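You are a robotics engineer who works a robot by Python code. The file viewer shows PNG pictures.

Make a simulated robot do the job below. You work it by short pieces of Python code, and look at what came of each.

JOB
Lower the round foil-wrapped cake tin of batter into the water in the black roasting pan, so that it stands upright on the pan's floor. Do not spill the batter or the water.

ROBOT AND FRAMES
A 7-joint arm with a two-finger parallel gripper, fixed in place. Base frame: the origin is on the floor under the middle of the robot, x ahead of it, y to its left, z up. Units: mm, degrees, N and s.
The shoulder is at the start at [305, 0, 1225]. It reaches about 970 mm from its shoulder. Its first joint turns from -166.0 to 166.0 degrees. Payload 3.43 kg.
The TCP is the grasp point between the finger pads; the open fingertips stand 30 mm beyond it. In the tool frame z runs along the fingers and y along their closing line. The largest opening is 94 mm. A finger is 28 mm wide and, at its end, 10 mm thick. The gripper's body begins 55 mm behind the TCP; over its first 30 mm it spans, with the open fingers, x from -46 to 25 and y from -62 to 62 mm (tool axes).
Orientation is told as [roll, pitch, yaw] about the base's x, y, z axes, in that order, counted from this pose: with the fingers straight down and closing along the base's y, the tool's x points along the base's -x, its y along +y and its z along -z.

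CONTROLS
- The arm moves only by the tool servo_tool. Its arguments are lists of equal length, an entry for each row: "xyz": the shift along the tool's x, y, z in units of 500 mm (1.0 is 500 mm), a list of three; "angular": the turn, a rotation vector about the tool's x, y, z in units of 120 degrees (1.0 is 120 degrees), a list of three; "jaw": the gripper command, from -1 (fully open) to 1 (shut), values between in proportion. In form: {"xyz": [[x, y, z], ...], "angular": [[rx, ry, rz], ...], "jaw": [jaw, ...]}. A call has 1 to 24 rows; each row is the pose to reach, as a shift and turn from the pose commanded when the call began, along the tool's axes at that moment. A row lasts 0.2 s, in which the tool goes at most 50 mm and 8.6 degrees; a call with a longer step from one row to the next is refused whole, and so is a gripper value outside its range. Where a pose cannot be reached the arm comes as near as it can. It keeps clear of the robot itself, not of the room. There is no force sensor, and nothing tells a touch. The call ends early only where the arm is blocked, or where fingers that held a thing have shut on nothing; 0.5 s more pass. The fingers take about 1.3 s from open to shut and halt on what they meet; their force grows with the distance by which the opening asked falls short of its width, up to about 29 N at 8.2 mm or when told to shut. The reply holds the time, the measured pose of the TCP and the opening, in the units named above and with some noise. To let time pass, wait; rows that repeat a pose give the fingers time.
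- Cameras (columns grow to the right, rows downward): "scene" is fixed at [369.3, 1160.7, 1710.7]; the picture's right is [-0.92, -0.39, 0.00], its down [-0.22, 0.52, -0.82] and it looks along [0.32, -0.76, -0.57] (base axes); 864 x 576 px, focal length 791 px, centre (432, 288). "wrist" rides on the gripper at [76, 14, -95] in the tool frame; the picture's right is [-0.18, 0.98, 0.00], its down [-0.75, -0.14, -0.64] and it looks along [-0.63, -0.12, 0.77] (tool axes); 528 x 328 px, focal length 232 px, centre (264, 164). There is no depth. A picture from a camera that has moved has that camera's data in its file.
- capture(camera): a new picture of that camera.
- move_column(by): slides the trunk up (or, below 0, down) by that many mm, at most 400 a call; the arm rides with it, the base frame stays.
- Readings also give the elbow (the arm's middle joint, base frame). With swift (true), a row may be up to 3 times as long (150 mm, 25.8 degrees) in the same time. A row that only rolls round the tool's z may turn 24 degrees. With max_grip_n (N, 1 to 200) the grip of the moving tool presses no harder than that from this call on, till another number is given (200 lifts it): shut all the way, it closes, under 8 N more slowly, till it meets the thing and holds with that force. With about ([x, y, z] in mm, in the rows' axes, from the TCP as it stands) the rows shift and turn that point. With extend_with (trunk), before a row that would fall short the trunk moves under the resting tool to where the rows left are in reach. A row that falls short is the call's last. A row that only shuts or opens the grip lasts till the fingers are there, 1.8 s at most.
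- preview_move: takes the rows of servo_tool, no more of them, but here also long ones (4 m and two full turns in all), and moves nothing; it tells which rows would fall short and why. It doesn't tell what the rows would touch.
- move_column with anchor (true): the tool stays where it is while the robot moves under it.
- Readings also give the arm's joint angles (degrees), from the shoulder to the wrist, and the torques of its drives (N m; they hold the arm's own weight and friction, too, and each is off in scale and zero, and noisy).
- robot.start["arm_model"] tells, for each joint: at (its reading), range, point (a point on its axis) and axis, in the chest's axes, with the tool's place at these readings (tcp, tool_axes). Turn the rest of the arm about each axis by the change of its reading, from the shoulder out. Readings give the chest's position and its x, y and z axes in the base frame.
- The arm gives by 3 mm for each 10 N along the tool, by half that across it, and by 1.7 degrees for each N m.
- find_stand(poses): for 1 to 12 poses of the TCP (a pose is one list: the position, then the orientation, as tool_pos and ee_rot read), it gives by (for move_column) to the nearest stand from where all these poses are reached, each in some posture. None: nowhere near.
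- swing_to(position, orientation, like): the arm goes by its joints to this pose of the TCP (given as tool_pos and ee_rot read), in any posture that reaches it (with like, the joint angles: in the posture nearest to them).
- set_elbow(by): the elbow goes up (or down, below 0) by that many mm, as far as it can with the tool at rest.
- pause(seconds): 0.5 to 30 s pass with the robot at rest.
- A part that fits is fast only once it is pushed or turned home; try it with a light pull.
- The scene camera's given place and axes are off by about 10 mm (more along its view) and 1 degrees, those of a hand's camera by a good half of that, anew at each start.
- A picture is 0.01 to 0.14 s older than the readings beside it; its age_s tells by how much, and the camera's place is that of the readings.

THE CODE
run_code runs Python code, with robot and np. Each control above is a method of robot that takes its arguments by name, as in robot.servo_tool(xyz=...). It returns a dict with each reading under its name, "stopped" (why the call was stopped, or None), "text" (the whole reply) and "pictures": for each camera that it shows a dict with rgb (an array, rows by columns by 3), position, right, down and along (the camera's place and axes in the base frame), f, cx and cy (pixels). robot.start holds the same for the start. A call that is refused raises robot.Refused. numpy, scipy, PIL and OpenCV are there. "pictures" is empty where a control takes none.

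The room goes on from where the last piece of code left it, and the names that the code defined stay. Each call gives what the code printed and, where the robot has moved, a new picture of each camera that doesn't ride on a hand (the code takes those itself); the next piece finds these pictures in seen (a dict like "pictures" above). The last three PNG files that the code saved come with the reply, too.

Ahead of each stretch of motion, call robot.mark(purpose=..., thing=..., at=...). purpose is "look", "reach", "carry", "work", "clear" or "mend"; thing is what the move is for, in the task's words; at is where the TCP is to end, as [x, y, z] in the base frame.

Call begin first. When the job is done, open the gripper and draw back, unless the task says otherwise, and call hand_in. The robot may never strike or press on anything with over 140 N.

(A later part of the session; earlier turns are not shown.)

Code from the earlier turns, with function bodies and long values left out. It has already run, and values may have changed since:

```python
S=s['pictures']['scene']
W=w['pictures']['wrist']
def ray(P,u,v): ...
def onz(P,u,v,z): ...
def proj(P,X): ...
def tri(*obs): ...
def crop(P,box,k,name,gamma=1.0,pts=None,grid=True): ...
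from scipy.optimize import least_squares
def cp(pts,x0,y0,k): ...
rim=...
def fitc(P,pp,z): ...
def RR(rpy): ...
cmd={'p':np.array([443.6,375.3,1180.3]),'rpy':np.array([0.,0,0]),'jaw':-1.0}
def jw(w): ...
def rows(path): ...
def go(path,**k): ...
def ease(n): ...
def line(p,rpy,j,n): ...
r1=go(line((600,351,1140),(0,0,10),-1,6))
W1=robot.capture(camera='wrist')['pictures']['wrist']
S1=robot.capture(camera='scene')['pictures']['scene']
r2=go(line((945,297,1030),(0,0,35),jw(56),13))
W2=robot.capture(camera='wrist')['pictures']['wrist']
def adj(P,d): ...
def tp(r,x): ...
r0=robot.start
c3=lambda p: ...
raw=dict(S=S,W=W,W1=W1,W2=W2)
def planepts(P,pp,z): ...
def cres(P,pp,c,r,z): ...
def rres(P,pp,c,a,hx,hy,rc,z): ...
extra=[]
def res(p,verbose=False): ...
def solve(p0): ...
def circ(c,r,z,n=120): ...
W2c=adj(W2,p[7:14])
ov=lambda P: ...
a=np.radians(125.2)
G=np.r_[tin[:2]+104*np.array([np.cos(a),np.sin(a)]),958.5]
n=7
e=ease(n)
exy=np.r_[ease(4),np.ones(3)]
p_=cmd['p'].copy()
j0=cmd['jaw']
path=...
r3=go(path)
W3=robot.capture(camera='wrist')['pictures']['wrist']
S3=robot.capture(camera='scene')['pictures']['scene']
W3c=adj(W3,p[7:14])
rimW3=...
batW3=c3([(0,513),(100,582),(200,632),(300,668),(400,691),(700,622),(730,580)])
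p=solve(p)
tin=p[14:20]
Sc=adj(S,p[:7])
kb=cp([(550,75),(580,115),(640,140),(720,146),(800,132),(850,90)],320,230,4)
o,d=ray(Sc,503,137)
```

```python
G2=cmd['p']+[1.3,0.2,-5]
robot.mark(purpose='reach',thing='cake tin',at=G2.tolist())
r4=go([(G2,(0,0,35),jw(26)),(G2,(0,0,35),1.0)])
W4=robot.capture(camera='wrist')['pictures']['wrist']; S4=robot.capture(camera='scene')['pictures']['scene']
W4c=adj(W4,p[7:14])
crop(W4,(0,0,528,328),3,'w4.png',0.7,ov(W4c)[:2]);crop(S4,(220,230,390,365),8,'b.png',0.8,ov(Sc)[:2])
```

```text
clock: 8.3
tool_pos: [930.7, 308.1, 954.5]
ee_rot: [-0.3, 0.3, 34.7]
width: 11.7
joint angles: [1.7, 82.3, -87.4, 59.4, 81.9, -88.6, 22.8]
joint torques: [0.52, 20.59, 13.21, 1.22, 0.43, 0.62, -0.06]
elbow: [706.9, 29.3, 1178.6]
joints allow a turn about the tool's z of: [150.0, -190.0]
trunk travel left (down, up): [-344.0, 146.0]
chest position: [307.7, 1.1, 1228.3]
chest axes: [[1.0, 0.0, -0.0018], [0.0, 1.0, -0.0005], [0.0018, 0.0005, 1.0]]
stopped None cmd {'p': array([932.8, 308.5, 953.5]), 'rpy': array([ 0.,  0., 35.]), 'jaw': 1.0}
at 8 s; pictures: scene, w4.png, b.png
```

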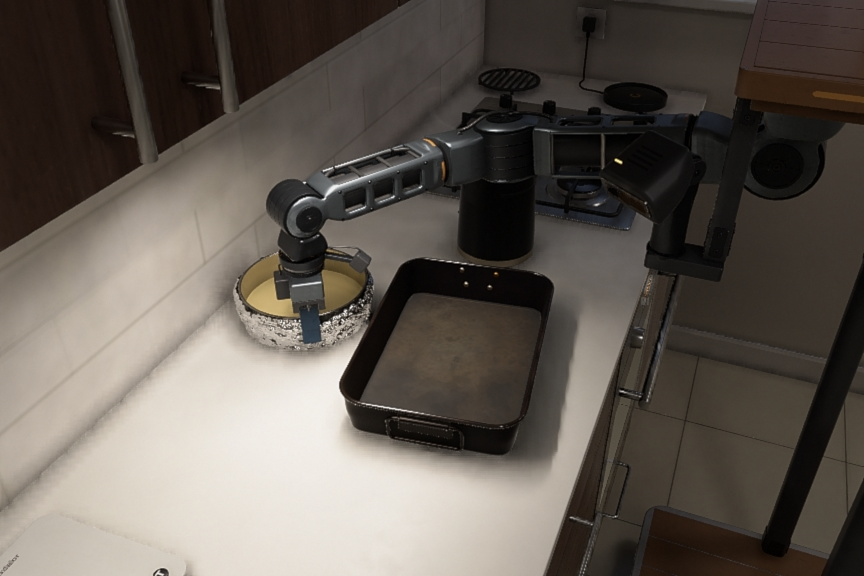

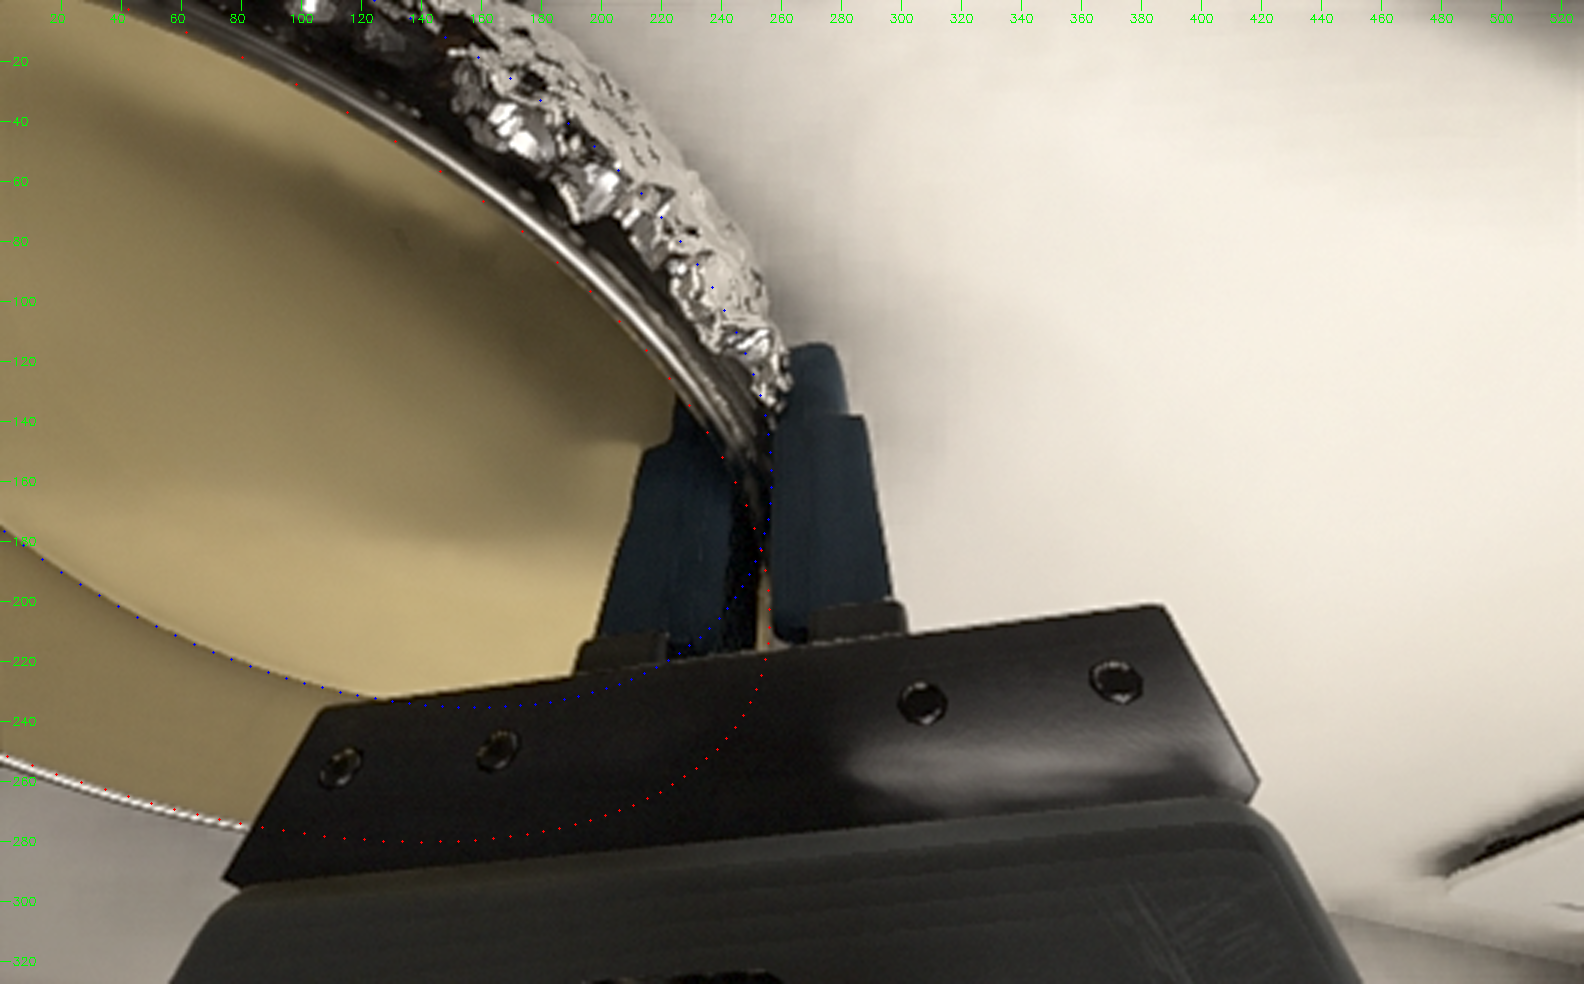

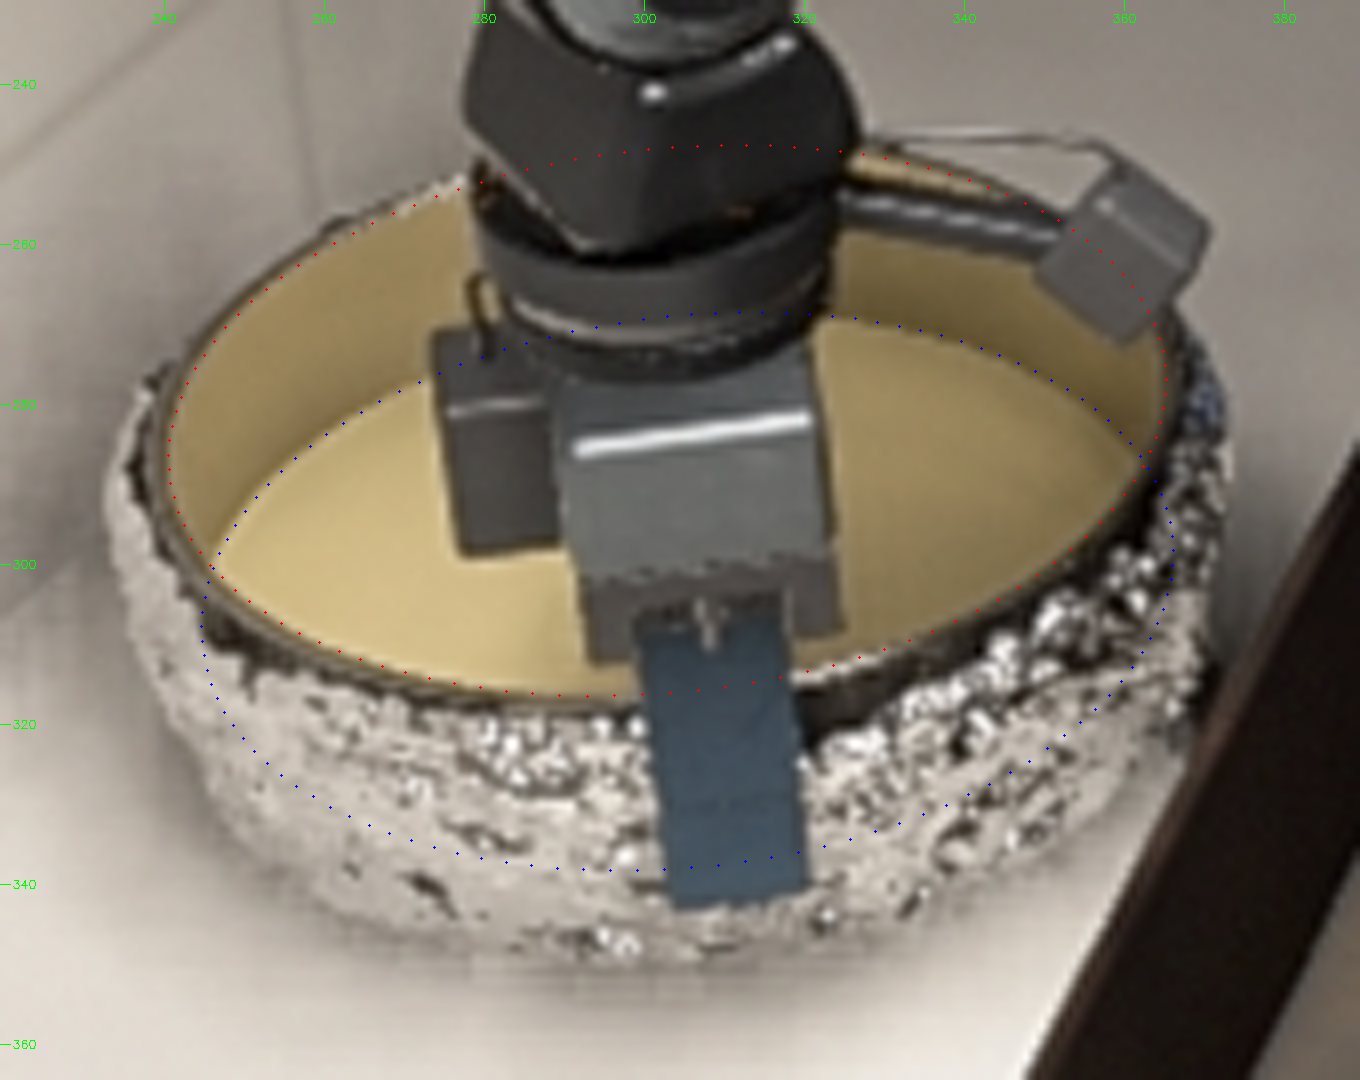

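```python
robot.mark(purpose='carry',thing='cake tin',at=[644,346,957])
r5=go(line(G2+[0,0,35],(-2,0,35),1.0,6))
W5=robot.capture(camera='wrist')['pictures']['wrist']; S5=robot.capture(camera='scene')['pictures']['scene']
def totool(r,X): return (X-np.array(r['tool_pos']))@RR(r['ee_rot'])
rimT=totool(r4,circ(tin[:2],tin[2],tin[3]));botT=totool(r4,circ(tin[:2],108,897))
ovT=lambda P,r:[(proj(P,tp(r,rimT)),(255,0,0)),(proj(P,tp(r,botT)),(0,160,0))]
crop(W5,(0,0,528,328),3,'w5.png',0.7,ovT(adj(W5,p[7:14]),r5));crop(S5,(220,215,390,365),8,'b.png',0.8,ovT(Sc,r5))
```

```text
clock: 10.1
tool_pos: [930.3, 310.1, 988.6]
ee_rot: [-1.4, 0.3, 35.0]
width: 11.7
joint angles: [1.6, 84.8, -85.9, 60.7, 82.0, -91.8, 23.8]
joint torques: [1.71, 23.25, 15.34, 0.83, -0.46, 0.11, 0.06]
elbow: [706.2, 27.1, 1195.5]
joints allow a turn about the tool's z of: [150.0, -190.0]
trunk travel left (down, up): [-344.0, 146.0]
chest position: [308.0, 1.3, 1228.2]
chest axes: [[1.0, 0.0, -0.002], [0.0, 1.0, -0.0007], [0.002, 0.0007, 1.0]]
stopped None cmd {'p': array([932.8, 308.5, 988.5]), 'rpy': array([-2.,  0., 35.]), 'jaw': np.float64(1.0)}
at 10 s; pictures: scene, w5.png, b.png
```

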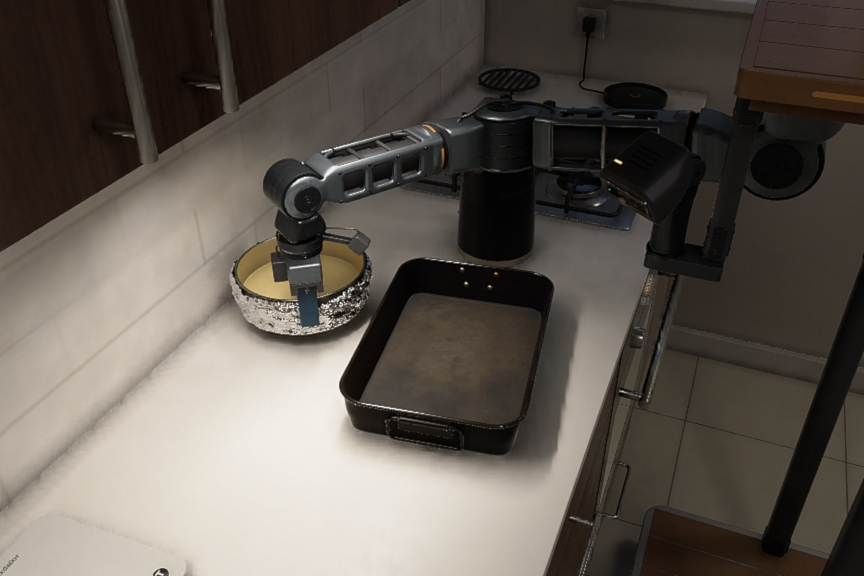

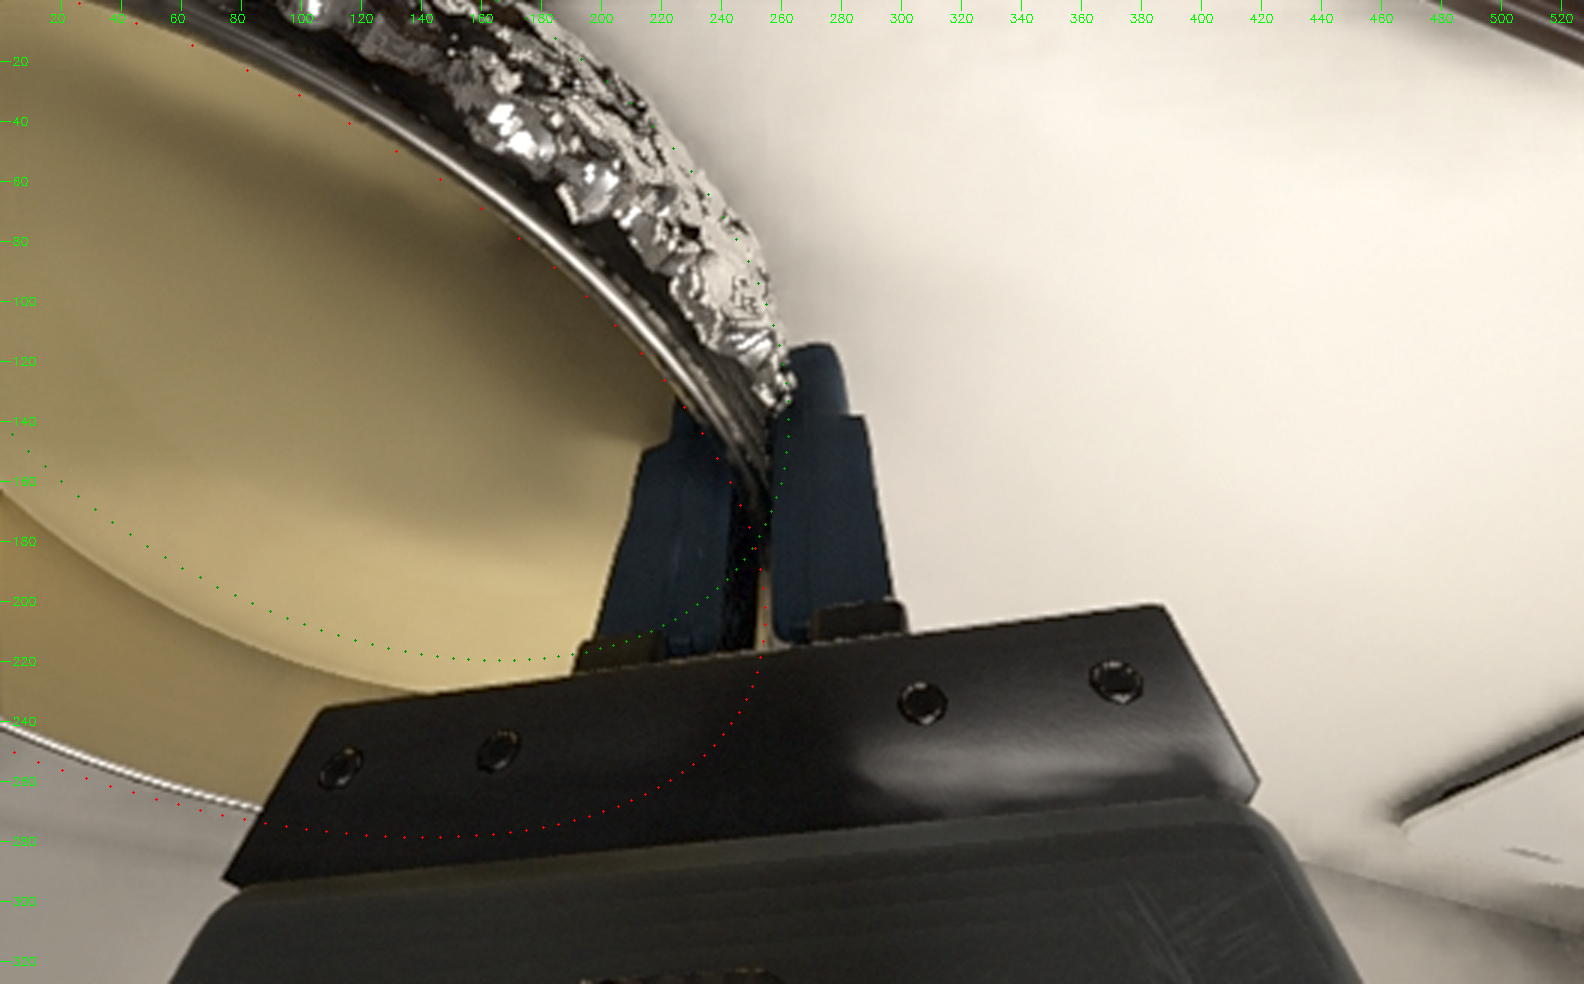

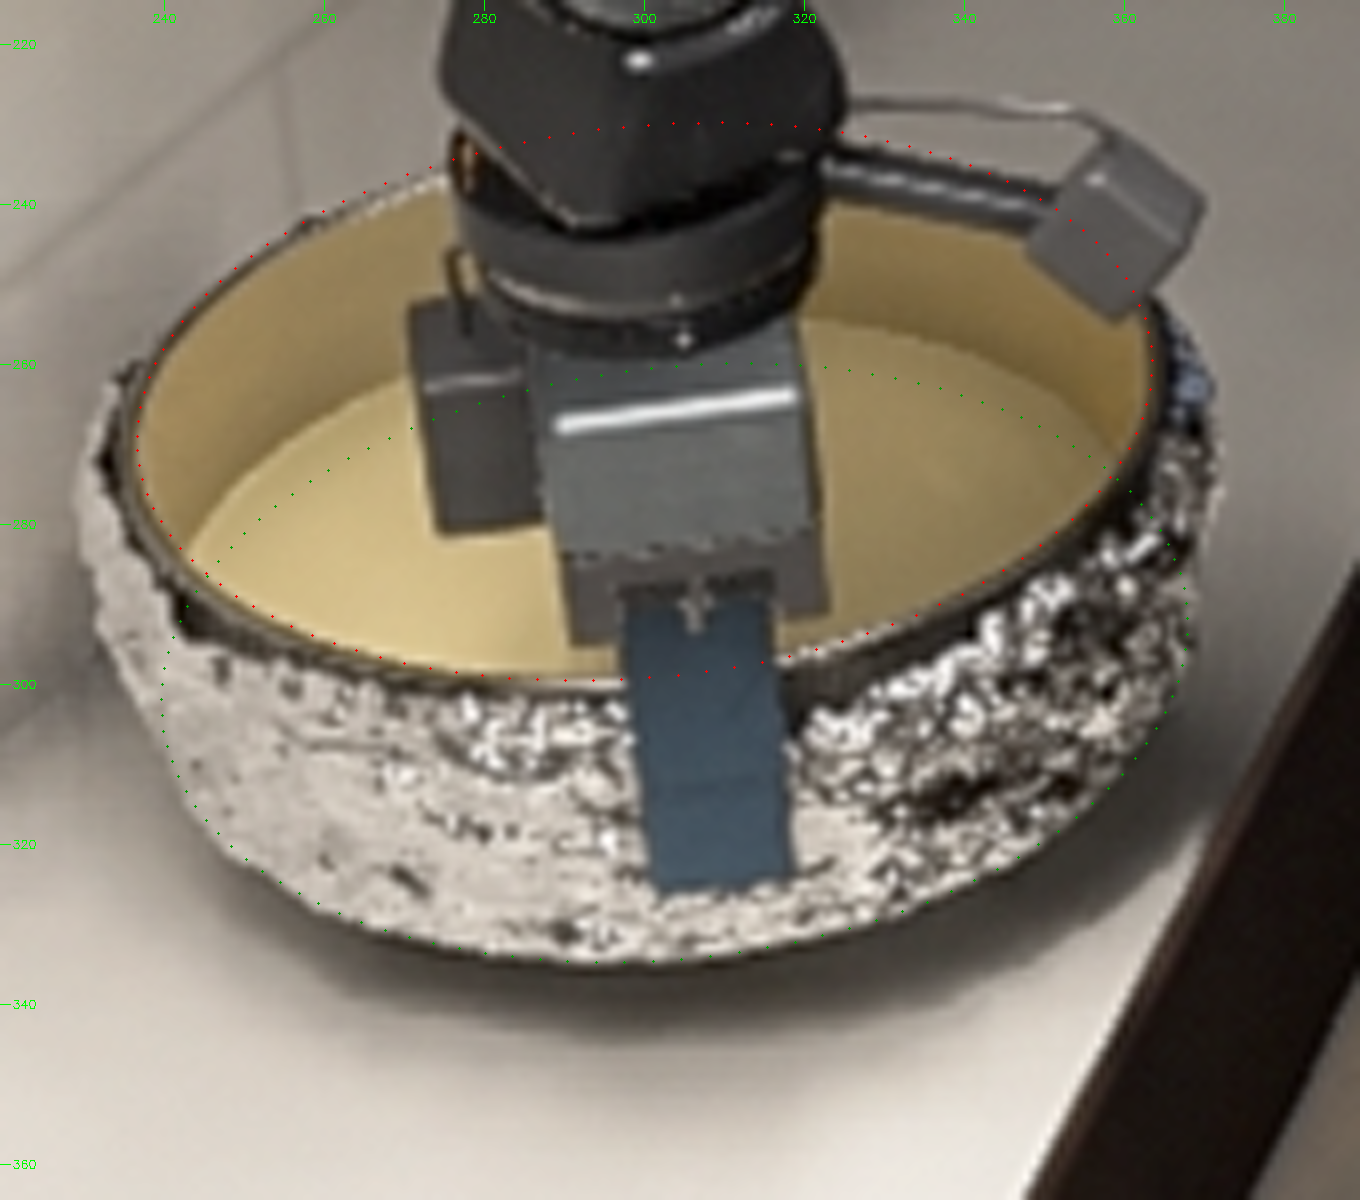

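```python
T=np.array([645,344.5,1042.]);p_=cmd['p'].copy();n=19
ez=np.r_[ease(7),np.ones(n-7)];exy=np.r_[np.zeros(3),ease(15),1];ed=np.r_[np.zeros(n-5),ease(5)]
path=[(np.r_[p_[:2]+(T[:2]-p_[:2])*exy[i],p_[2]+(1060-p_[2])*ez[i]+(T[2]-1060)*ed[i]],(-2-.6*ez[i],0,35),1.0) for i in range(n)]
print(np.array([q[0] for q in path]))
r6=go(path)
W6=robot.capture(camera='wrist')['pictures']['wrist']; S6=robot.capture(camera='scene')['pictures']['scene']
crop(W6,(0,0,528,328),3,'w6.png',0.7,ovT(adj(W6,p[7:14]),r6));crop(S6,(330,210,570,460),5,'b.png',0.6,ovT(Sc,r6))
```

```text
[[ 932.8  308.5  992. ]
 [ 932.8  308.5 1002. ]
 [ 932.8  308.5 1016.3]
 [ 929.6  308.9 1032.2]
 [ 920.3  310.  1046.5]
 [ 905.3  311.9 1056.5]
 [ 885.2  314.4 1060. ]
 [ 860.8  317.5 1060. ]
 [ 833.4  320.9 1060. ]
 [ 803.9  324.6 1060. ]
 [ 773.8  328.4 1060. ]
 [ 744.4  332.1 1060. ]
 [ 716.9  335.5 1060. ]
 [ 692.6  338.5 1060. ]
 [ 672.5  341.1 1058.3]
 [ 657.4  342.9 1053.8]
 [ 648.1  344.1 1048.2]
 [ 645.   344.5 1043.7]
 [ 645.   344.5 1042. ]]
clock: 15.4
tool_pos: [642.9, 344.8, 1043.6]
ee_rot: [-2.6, 0.2, 35.0]
width: 11.7
joint angles: [5.2, 86.8, -84.6, 113.4, 88.5, -98.8, 72.9]
joint torques: [1.26, 16.86, 17.62, 0.19, 0.03, -0.33, 0.07]
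elbow: [710.7, 1.8, 1212.3]
joints allow a turn about the tool's z of: [100.0, -240.0]
trunk travel left (down, up): [-344.0, 146.0]
chest position: [307.7, 1.3, 1228.8]
chest axes: [[1.0, 0.0, -0.0018], [0.0, 1.0, -0.0007], [0.0018, 0.0007, 1.0]]
stopped None cmd {'p': array([ 645. ,  344.5, 1042. ]), 'rpy': array([-2.6,  0. , 35. ]), 'jaw': 1.0}
at 15 s; pictures: scene, w6.png, b.png
```

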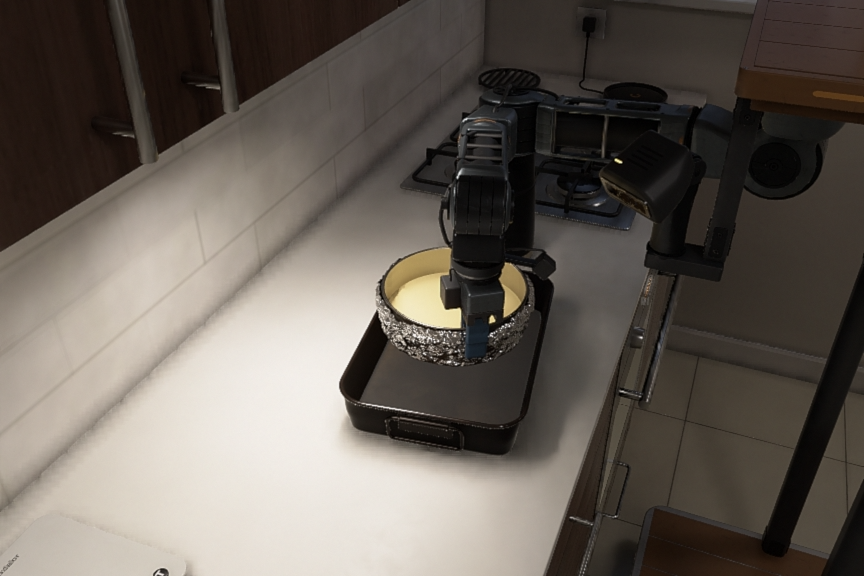

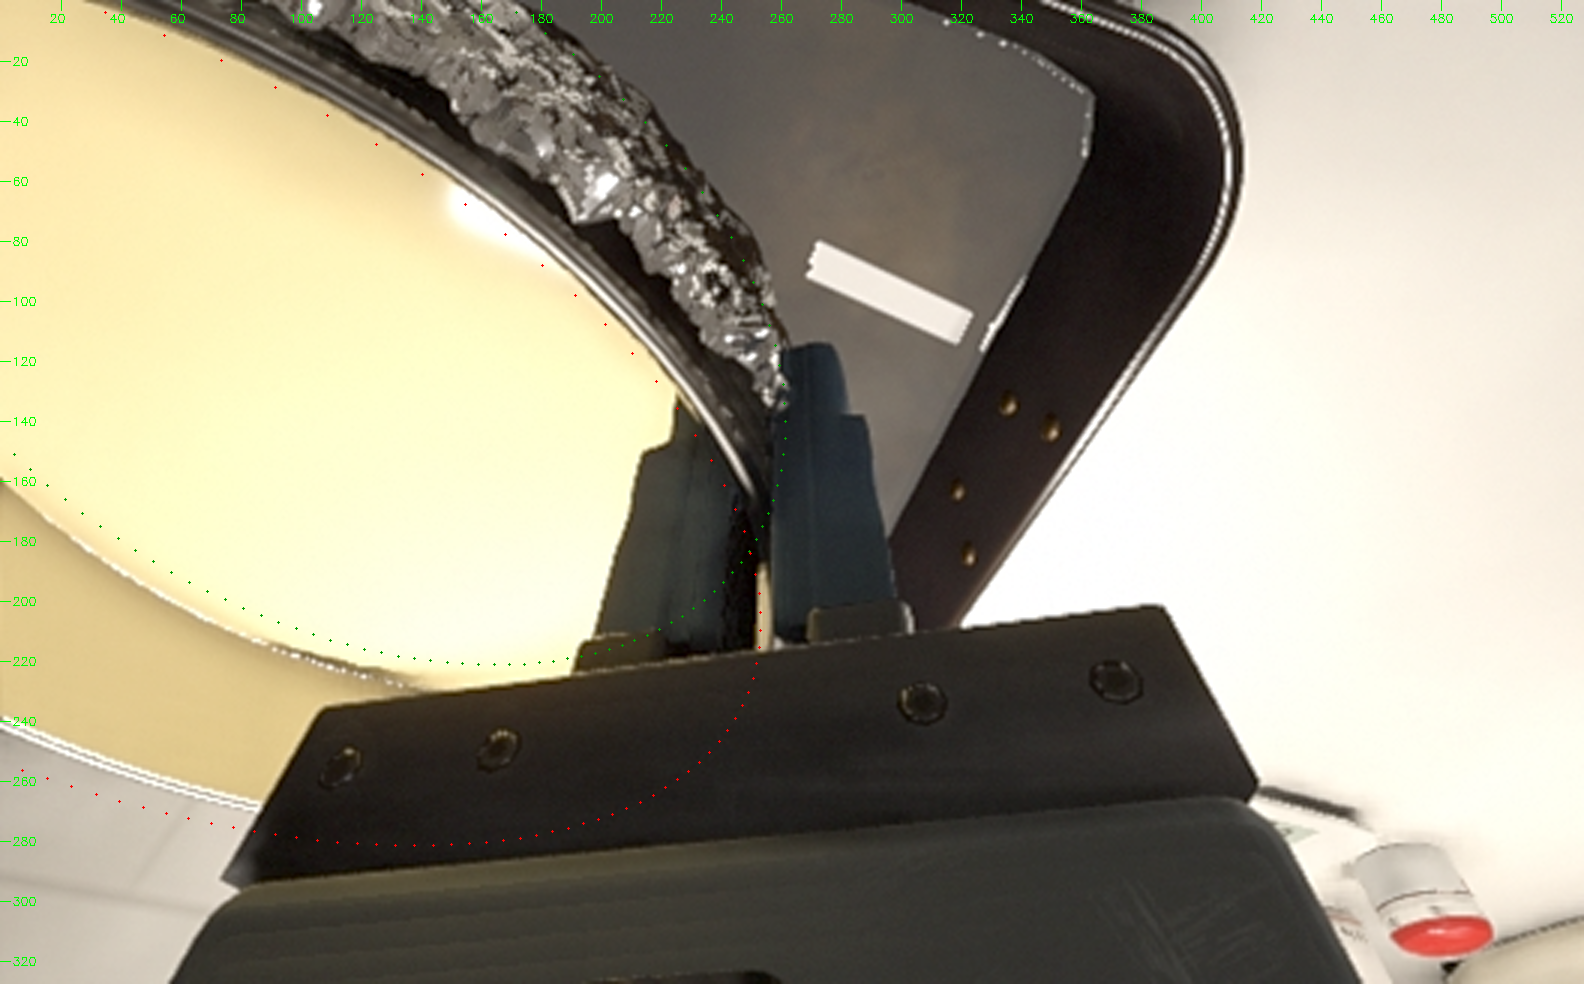

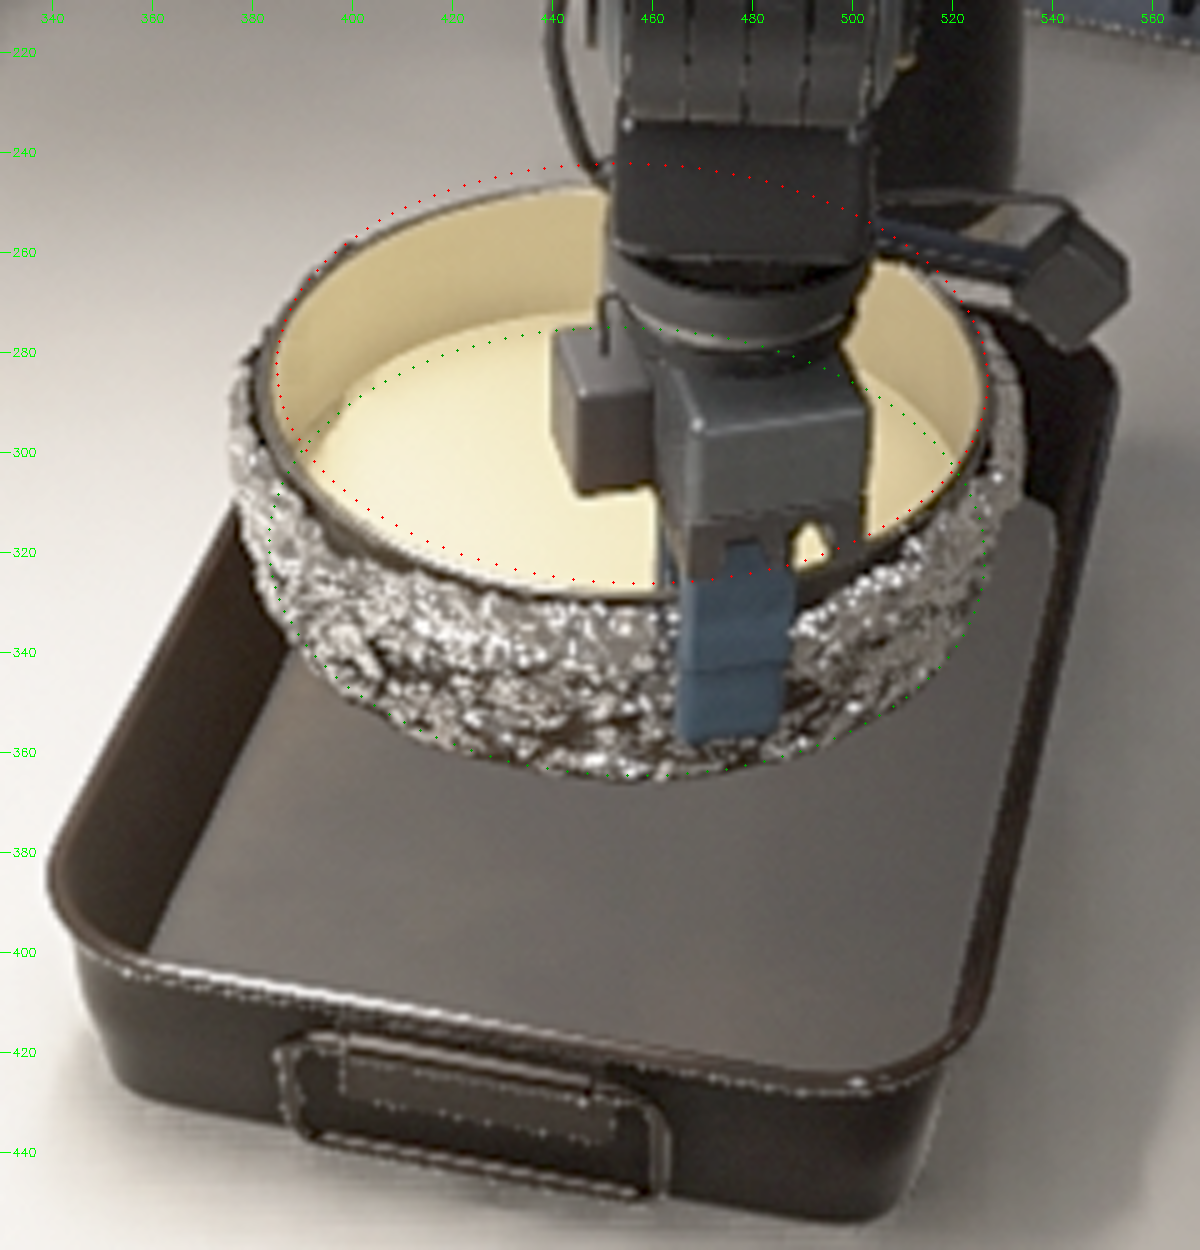

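```python
rim6=cp([(273,385),(290,315),(340,262),(420,218),(510,195),(595,188),(910,265),(960,315),(983,390),(965,460),(920,515),(870,548),(655,592),(560,590),(460,570),(370,528),(305,465)],330,210,5)
pan=p[20:31];ca,sa=np.cos(np.radians(pan[2])),np.sin(np.radians(pan[2]))
topan=lambda X:(np.array(X)-pan[:2])@np.array([[ca,-sa],[sa,ca]])
for z in (1048,1052,1056):
    c,sd=fitc(Sc,rim6,z);print(z,c,sd,topan(c[:2]))
def fit3(P,pp,zc):
    def f(q):
        nrm=np.array([q[3],q[4],1.]);c=np.array([q[0],q[1],zc]);out=[]
        for u,v in pp:
            o,d=ray(P,u,v);X=o+d*((c-o)@nrm)/(d@nrm);out.append(np.linalg.norm(X-c)-q[2])
        return out
    r=least_squares(f,[700,260,104,0,0]);return r.x[:3],np.degrees(r.x[3:]),np.std(r.fun)
print(fit3(Sc,rim6,1051),fit3(Sc,rim,963.3))
W6c=adj(W6,p[7:14])
pw6=c3([(1150,3),(1205,45),(1235,100),(1245,160),(1232,225),(1200,290),(1100,430),(1030,527),(965,620)])
ww6=c3([(900,2),(960,25),(1020,52),(1086,160),(1020,290),(950,425),(895,530)])
print(topan(planepts(W6c,pw6,pan[6])[0]));print(topan(planepts(W6c,ww6,pan[10])[0]));print(pan)
print('kin',topan(tp(r6,rimT).mean(0)[:2]))
```

```text
1048 [707.4 254.8 106.1] 1.203746269223006 [ 1.7 -4.8]
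1052 [705.4 260.3 105.5] 1.1963742350548892 [0.5 1. ]
1056 [703.3 265.9 104.8] 1.1890022008867138 [-0.8  6.8]
(array([705.6, 259.1, 104.7]), array([-0.7,  0.5]), np.float64(0.8621674685074078)) (array([174. , 636.1, 924.3]), array([-4333.6,  1521.2]), np.float64(0.0))
[[-135.5  146.9]
 [-132.3  161.9]
 [-125.4  174.5]
 [-115.7  184.6]
 [-102.5  191.5]
 [ -86.2  194.6]
 [ -40.1  194.3]
 [   1.8  193.8]
 [  53.1  194. ]]
[[-117.8  105.2]
 [-117.5  123.2]
 [-116.3  142.3]
 [ -96.   175.3]
 [ -51.8  176.1]
 [   8.3  176.5]
 [  70.   176.7]]
[705.  259.3   8.5 133.1 193.3  45.5 966.8 116.8 174.5  24.1 905.5]
kin [-0.4 -0.5]
at 15 s; pictures: none, as the robot has not moved
```

```python
zs=[1039,1032,1022,1010,998,987,978,971.5,967,963.5,960.5,958,956,954.5]
robot.mark(purpose='carry',thing='cake tin',at=[644.5,344.5,954.5])
n=len(zs);rl=np.r_[np.linspace(-2.55,-2.0,n-3),-1.8,-1.5,-1.2]
path=[(np.array([645-.5*min(1,(i+1)/4),344.5,z]),(rl[i],0,35),1.0) for i,z in enumerate(zs)]
r7=go(path)
W7=robot.capture(camera='wrist')['pictures']['wrist']; S7=robot.capture(camera='scene')['pictures']['scene']
crop(W7,(0,0,528,328),3,'w7.png',0.7,ovT(adj(W7,p[7:14]),r7));crop(S7,(330,230,570,470),5,'b.png',0.6,ovT(Sc,r7))
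```

```text
clock: 18.6
tool_pos: [643.5, 344.2, 959.5]
ee_rot: [-1.7, 0.2, 35.1]
width: 11.8
joint angles: [6.3, 80.6, -92.3, 113.0, 80.0, -93.2, 71.7]
joint torques: [1.91, 15.27, 14.62, 0.83, 0.05, 0.09, 0.15]
elbow: [704.6, -4.9, 1162.3]
joints allow a turn about the tool's z of: [100.0, -240.0]
trunk travel left (down, up): [-344.0, 146.0]
chest position: [307.5, 0.6, 1228.1]
chest axes: [[1.0, 0.0, -0.0016], [0.0, 1.0, -0.0005], [0.0016, 0.0005, 1.0]]
stopped None cmd {'p': array([644.5, 344.5, 954.5]), 'rpy': array([-1.2,  0. , 35. ]), 'jaw': 1.0}
at 19 s; pictures: scene, w7.png, b.png
```

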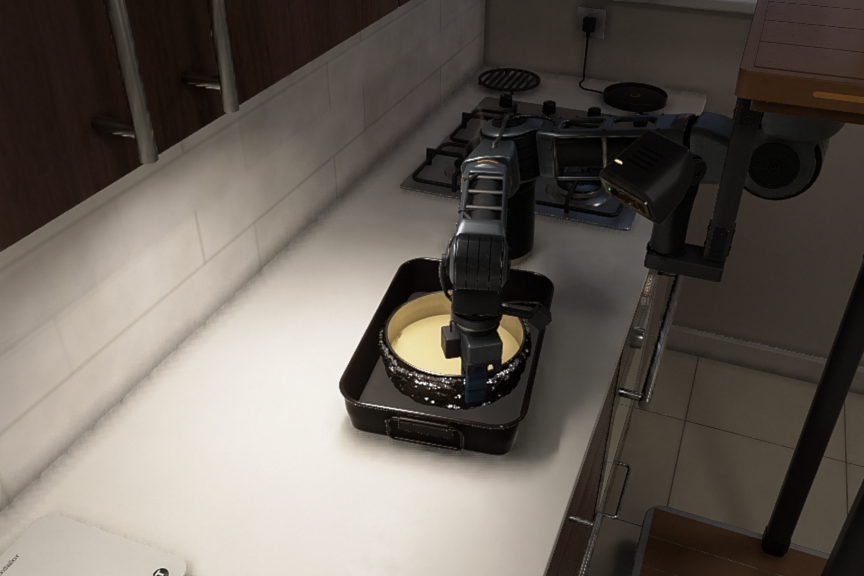

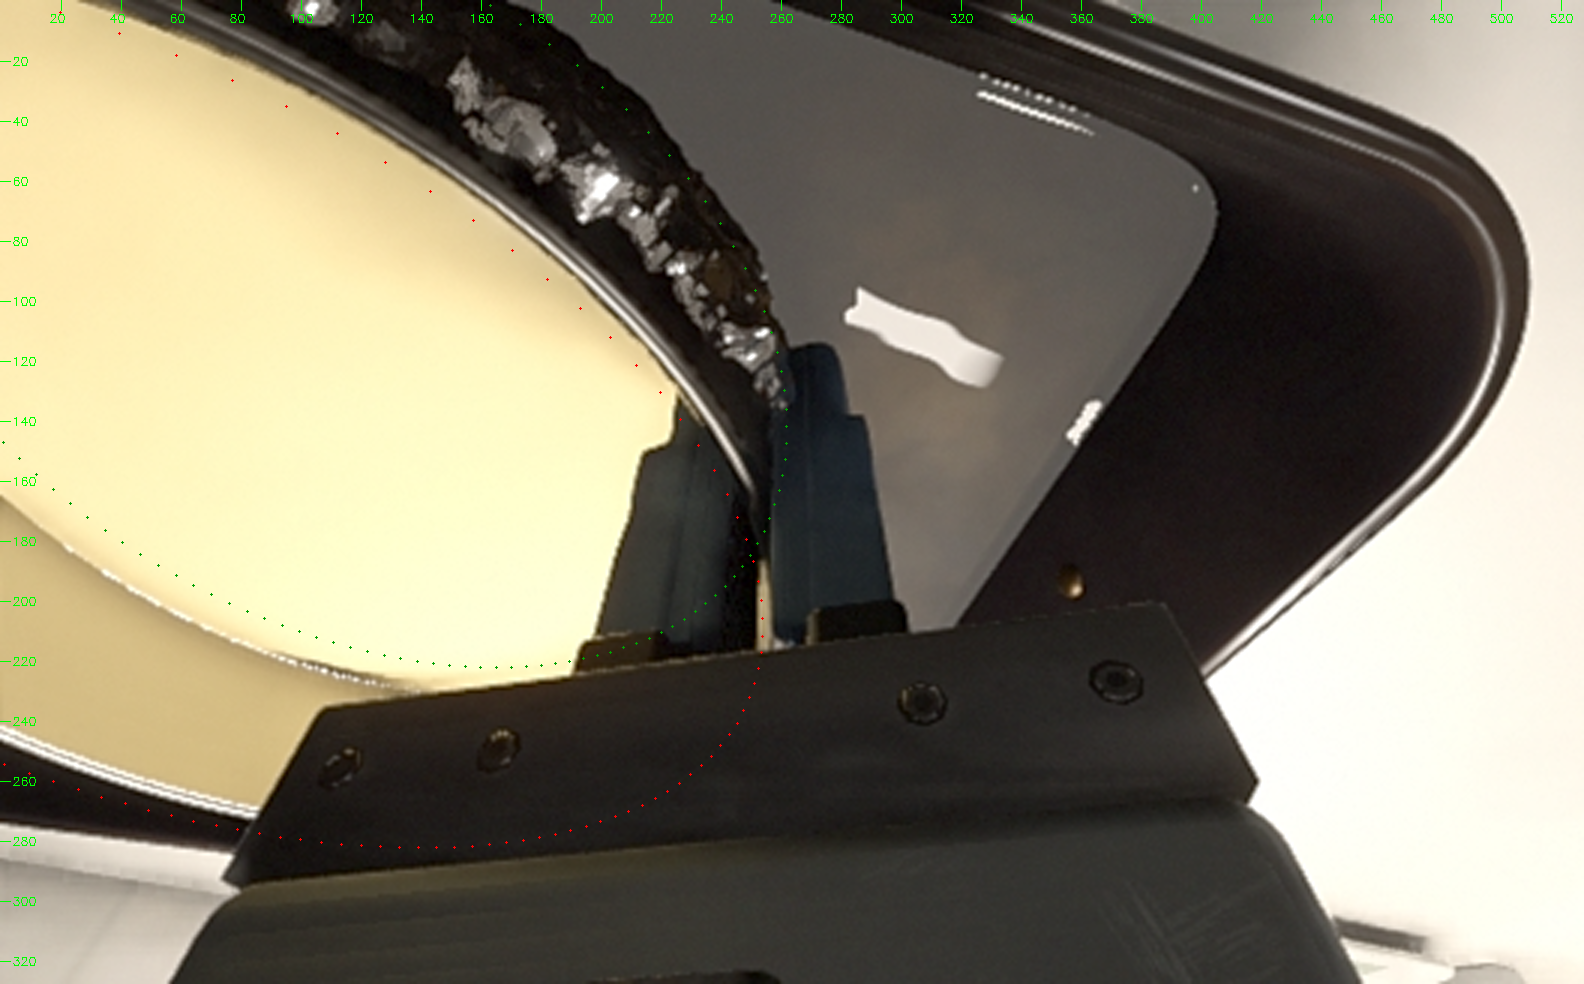

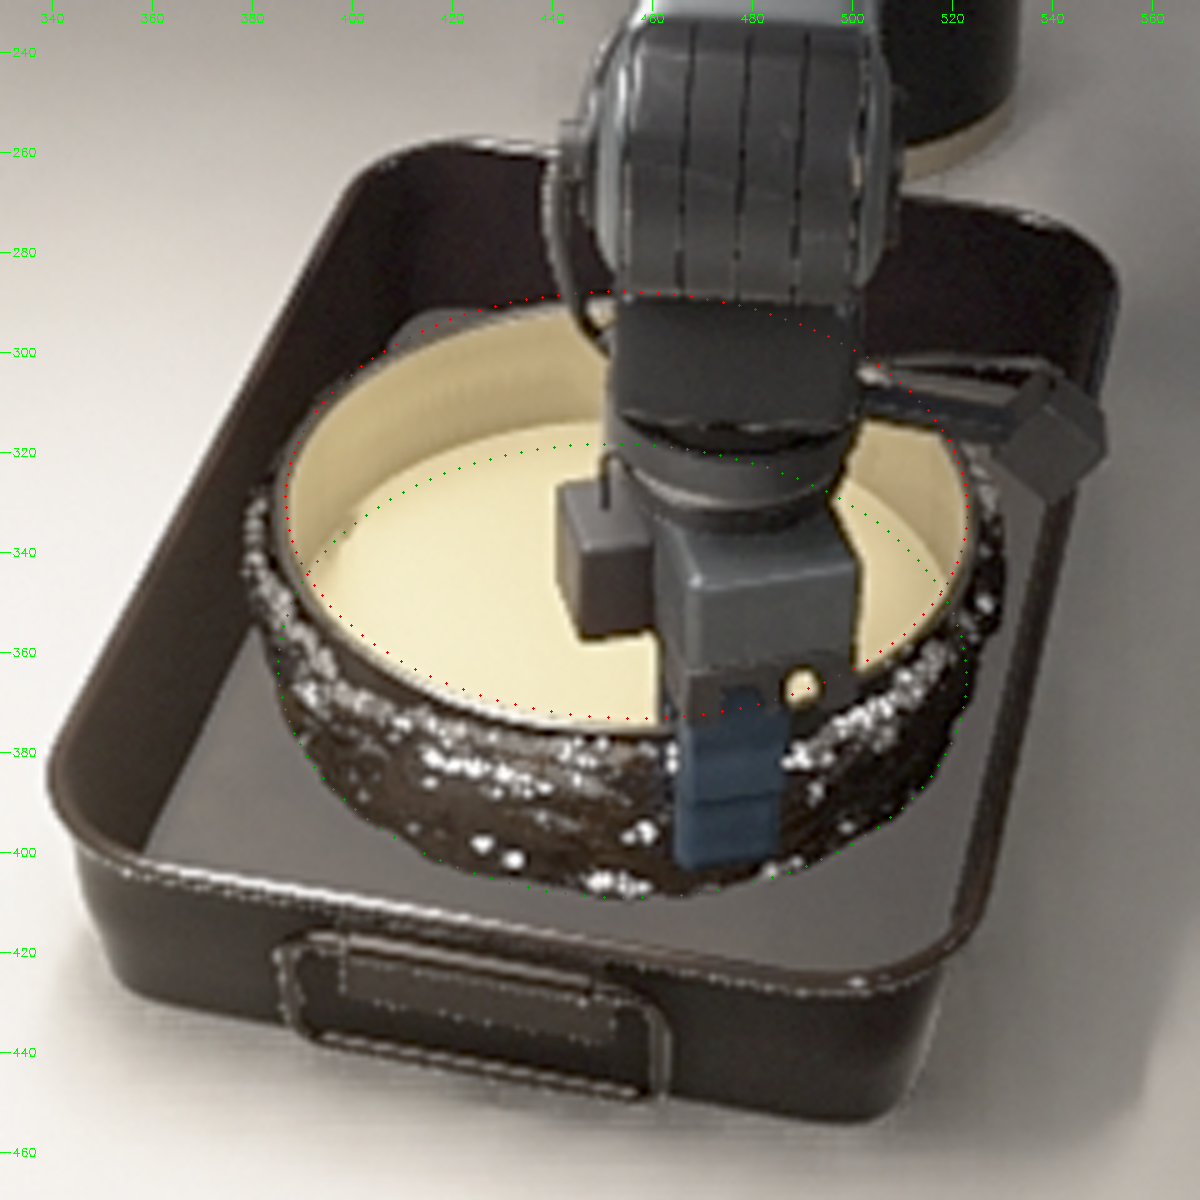

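```python
for r,Wx in [(r0,W),(r1,W1),(r2,W2),(r3,W3),(r4,W4),(r5,W5),(r6,W6),(r7,W7)]:
    print(r['tool_pos'],totool(r,np.array(Wx['position'])),np.array(Wx['position'])-RR(r['ee_rot'])@[76,14,-95],r['joint torques'])
rim7=cp([(290,495),(305,430),(350,378),(420,338),(510,313),(570,306),(945,432),(967,510),(950,580),(905,640),(862,670),(655,723),(560,720),(460,695),(380,652),(315,585)],330,230,5)
for z in (962,965,968):
    c,sd=fitc(Sc,rim7,z);print(z,c,sd,topan(c[:2]))
print(fit3(Sc,rim7,965))
W7c=adj(W7,p[7:14])
pw7=c3([(1110,3),(1300,72),(1430,125),(1500,195),(1530,290),(1510,390),(1450,475),(1330,580),(1215,675)])
print(topan(planepts(W7c,pw7,pan[6])[0]))
both=np.hstack([S['rgb'][90:280,440:570],S7['rgb'][90:280,440:570]])
crop({'rgb':both},(0,0,260,190),5,'a.png',0.45,grid=False)
```

```text
[443.6, 375.3, 1180.3] [ 77.   12.8 -95.3] [ 442.6  374.1 1180.6] [2.01, 12.82, 13.24, -2.68, 0.23, 0.37, 0.11]
[598.7, 352.7, 1143.4] [ 76.8  14.  -93.6] [ 597.9  352.5 1142. ] [1.32, 14.45, 14.45, -1.51, 0.23, 0.28, 0.09]
[942.6, 297.1, 1031.8] [ 76.4  13.3 -95.7] [ 942.7  296.3 1032.5] [2.21, 20.68, 12.83, 0.21, 0.29, 0.3, 0.06]
[929.8, 307.2, 960.5] [ 77.5  14.2 -94.3] [928.4 306.4 959.8] [1.33, 20.55, 13.04, 1.13, 0.28, 0.31, 0.06]
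[930.7, 308.1, 954.5] [ 77.1  12.2 -94.7] [930.8 306.  954.2] [0.52, 20.59, 13.21, 1.22, 0.43, 0.62, -0.06]
[930.3, 310.1, 988.6] [ 78.3  13.6 -96.3] [928.6 308.4 989.9] [1.71, 23.25, 15.34, 0.83, -0.46, 0.11, 0.06]
[642.9, 344.8, 1043.6] [ 76.8  13.9 -94. ] [ 642.3  344.2 1042.6] [1.26, 16.86, 17.62, 0.19, 0.03, -0.33, 0.07]
[643.5, 344.2, 959.5] [ 78.9  13.9 -93.8] [641.2 342.5 958.3] [1.91, 15.27, 14.62, 0.83, 0.05, 0.09, 0.15]
962 [708.5 250.  105.9] 1.3061965748485622 [ 2.1 -9.7]
965 [707.2 253.7 105.4] 1.3008950363480005 [ 1.3 -5.9]
968 [705.8 257.4 105. ] 1.2955934978473997 [ 0.4 -2. ]
(array([706.9, 254. , 104.5]), array([-0.9,  0.4]), np.float64(1.0529078056184793))
[[-134.4  108.8]
 [-134.6  132.2]
 [-134.3  150. ]
 [-130.5  164.4]
 [-122.2  178.9]
 [-109.5  190.2]
 [ -94.5  195.5]
 [ -68.6  196. ]
 [ -37.3  195.2]]
at 19 s; pictures: a.png
```

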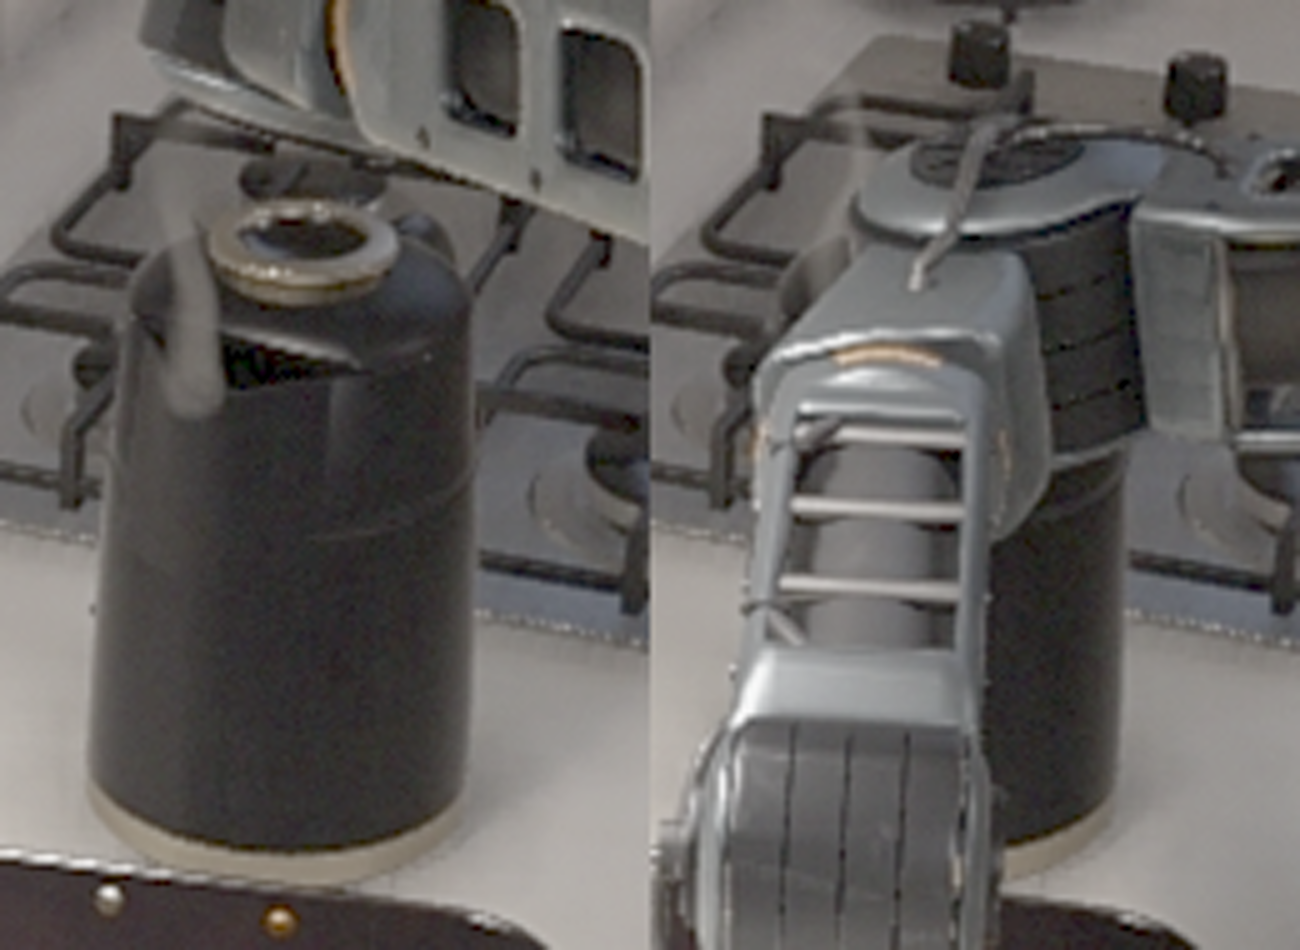

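```python
P8=np.array([644.5,344.5,953.0])
robot.mark(purpose='clear',thing='cake tin',at=P8.tolist())
r8=go([(P8,(-0.6,0,35),1.0),(P8,(-0.6,0,35),jw(38))])
W8=robot.capture(camera='wrist')['pictures']['wrist']; S8=robot.capture(camera='scene')['pictures']['scene']
crop(W8,(0,0,528,328),3,'w8.png',0.7);crop(S8,(330,230,570,470),5,'b.png',0.6)
```

```text
clock: 19.7
tool_pos: [642.6, 343.7, 955.2]
ee_rot: [-0.6, 0.0, 35.1]
width: 37.6
joint angles: [6.9, 79.9, -92.3, 113.1, 79.5, -92.5, 71.2]
joint torques: [3.72, 13.51, 14.44, 1.56, 0.19, 0.39, 0.12]
elbow: [703.2, -9.4, 1157.4]
joints allow a turn about the tool's z of: [100.0, -240.0]
trunk travel left (down, up): [-344.0, 146.0]
chest position: [307.1, 0.4, 1227.8]
chest axes: [[1.0, 0.0, -0.0015], [0.0, 1.0, -0.0009], [0.0015, 0.0009, 1.0]]
stopped None cmd {'p': array([644.5, 344.5, 953. ]), 'rpy': array([-0.6,  0. , 35. ]), 'jaw': 0.19148936170212771}
at 20 s; pictures: scene, w8.png, b.png
```

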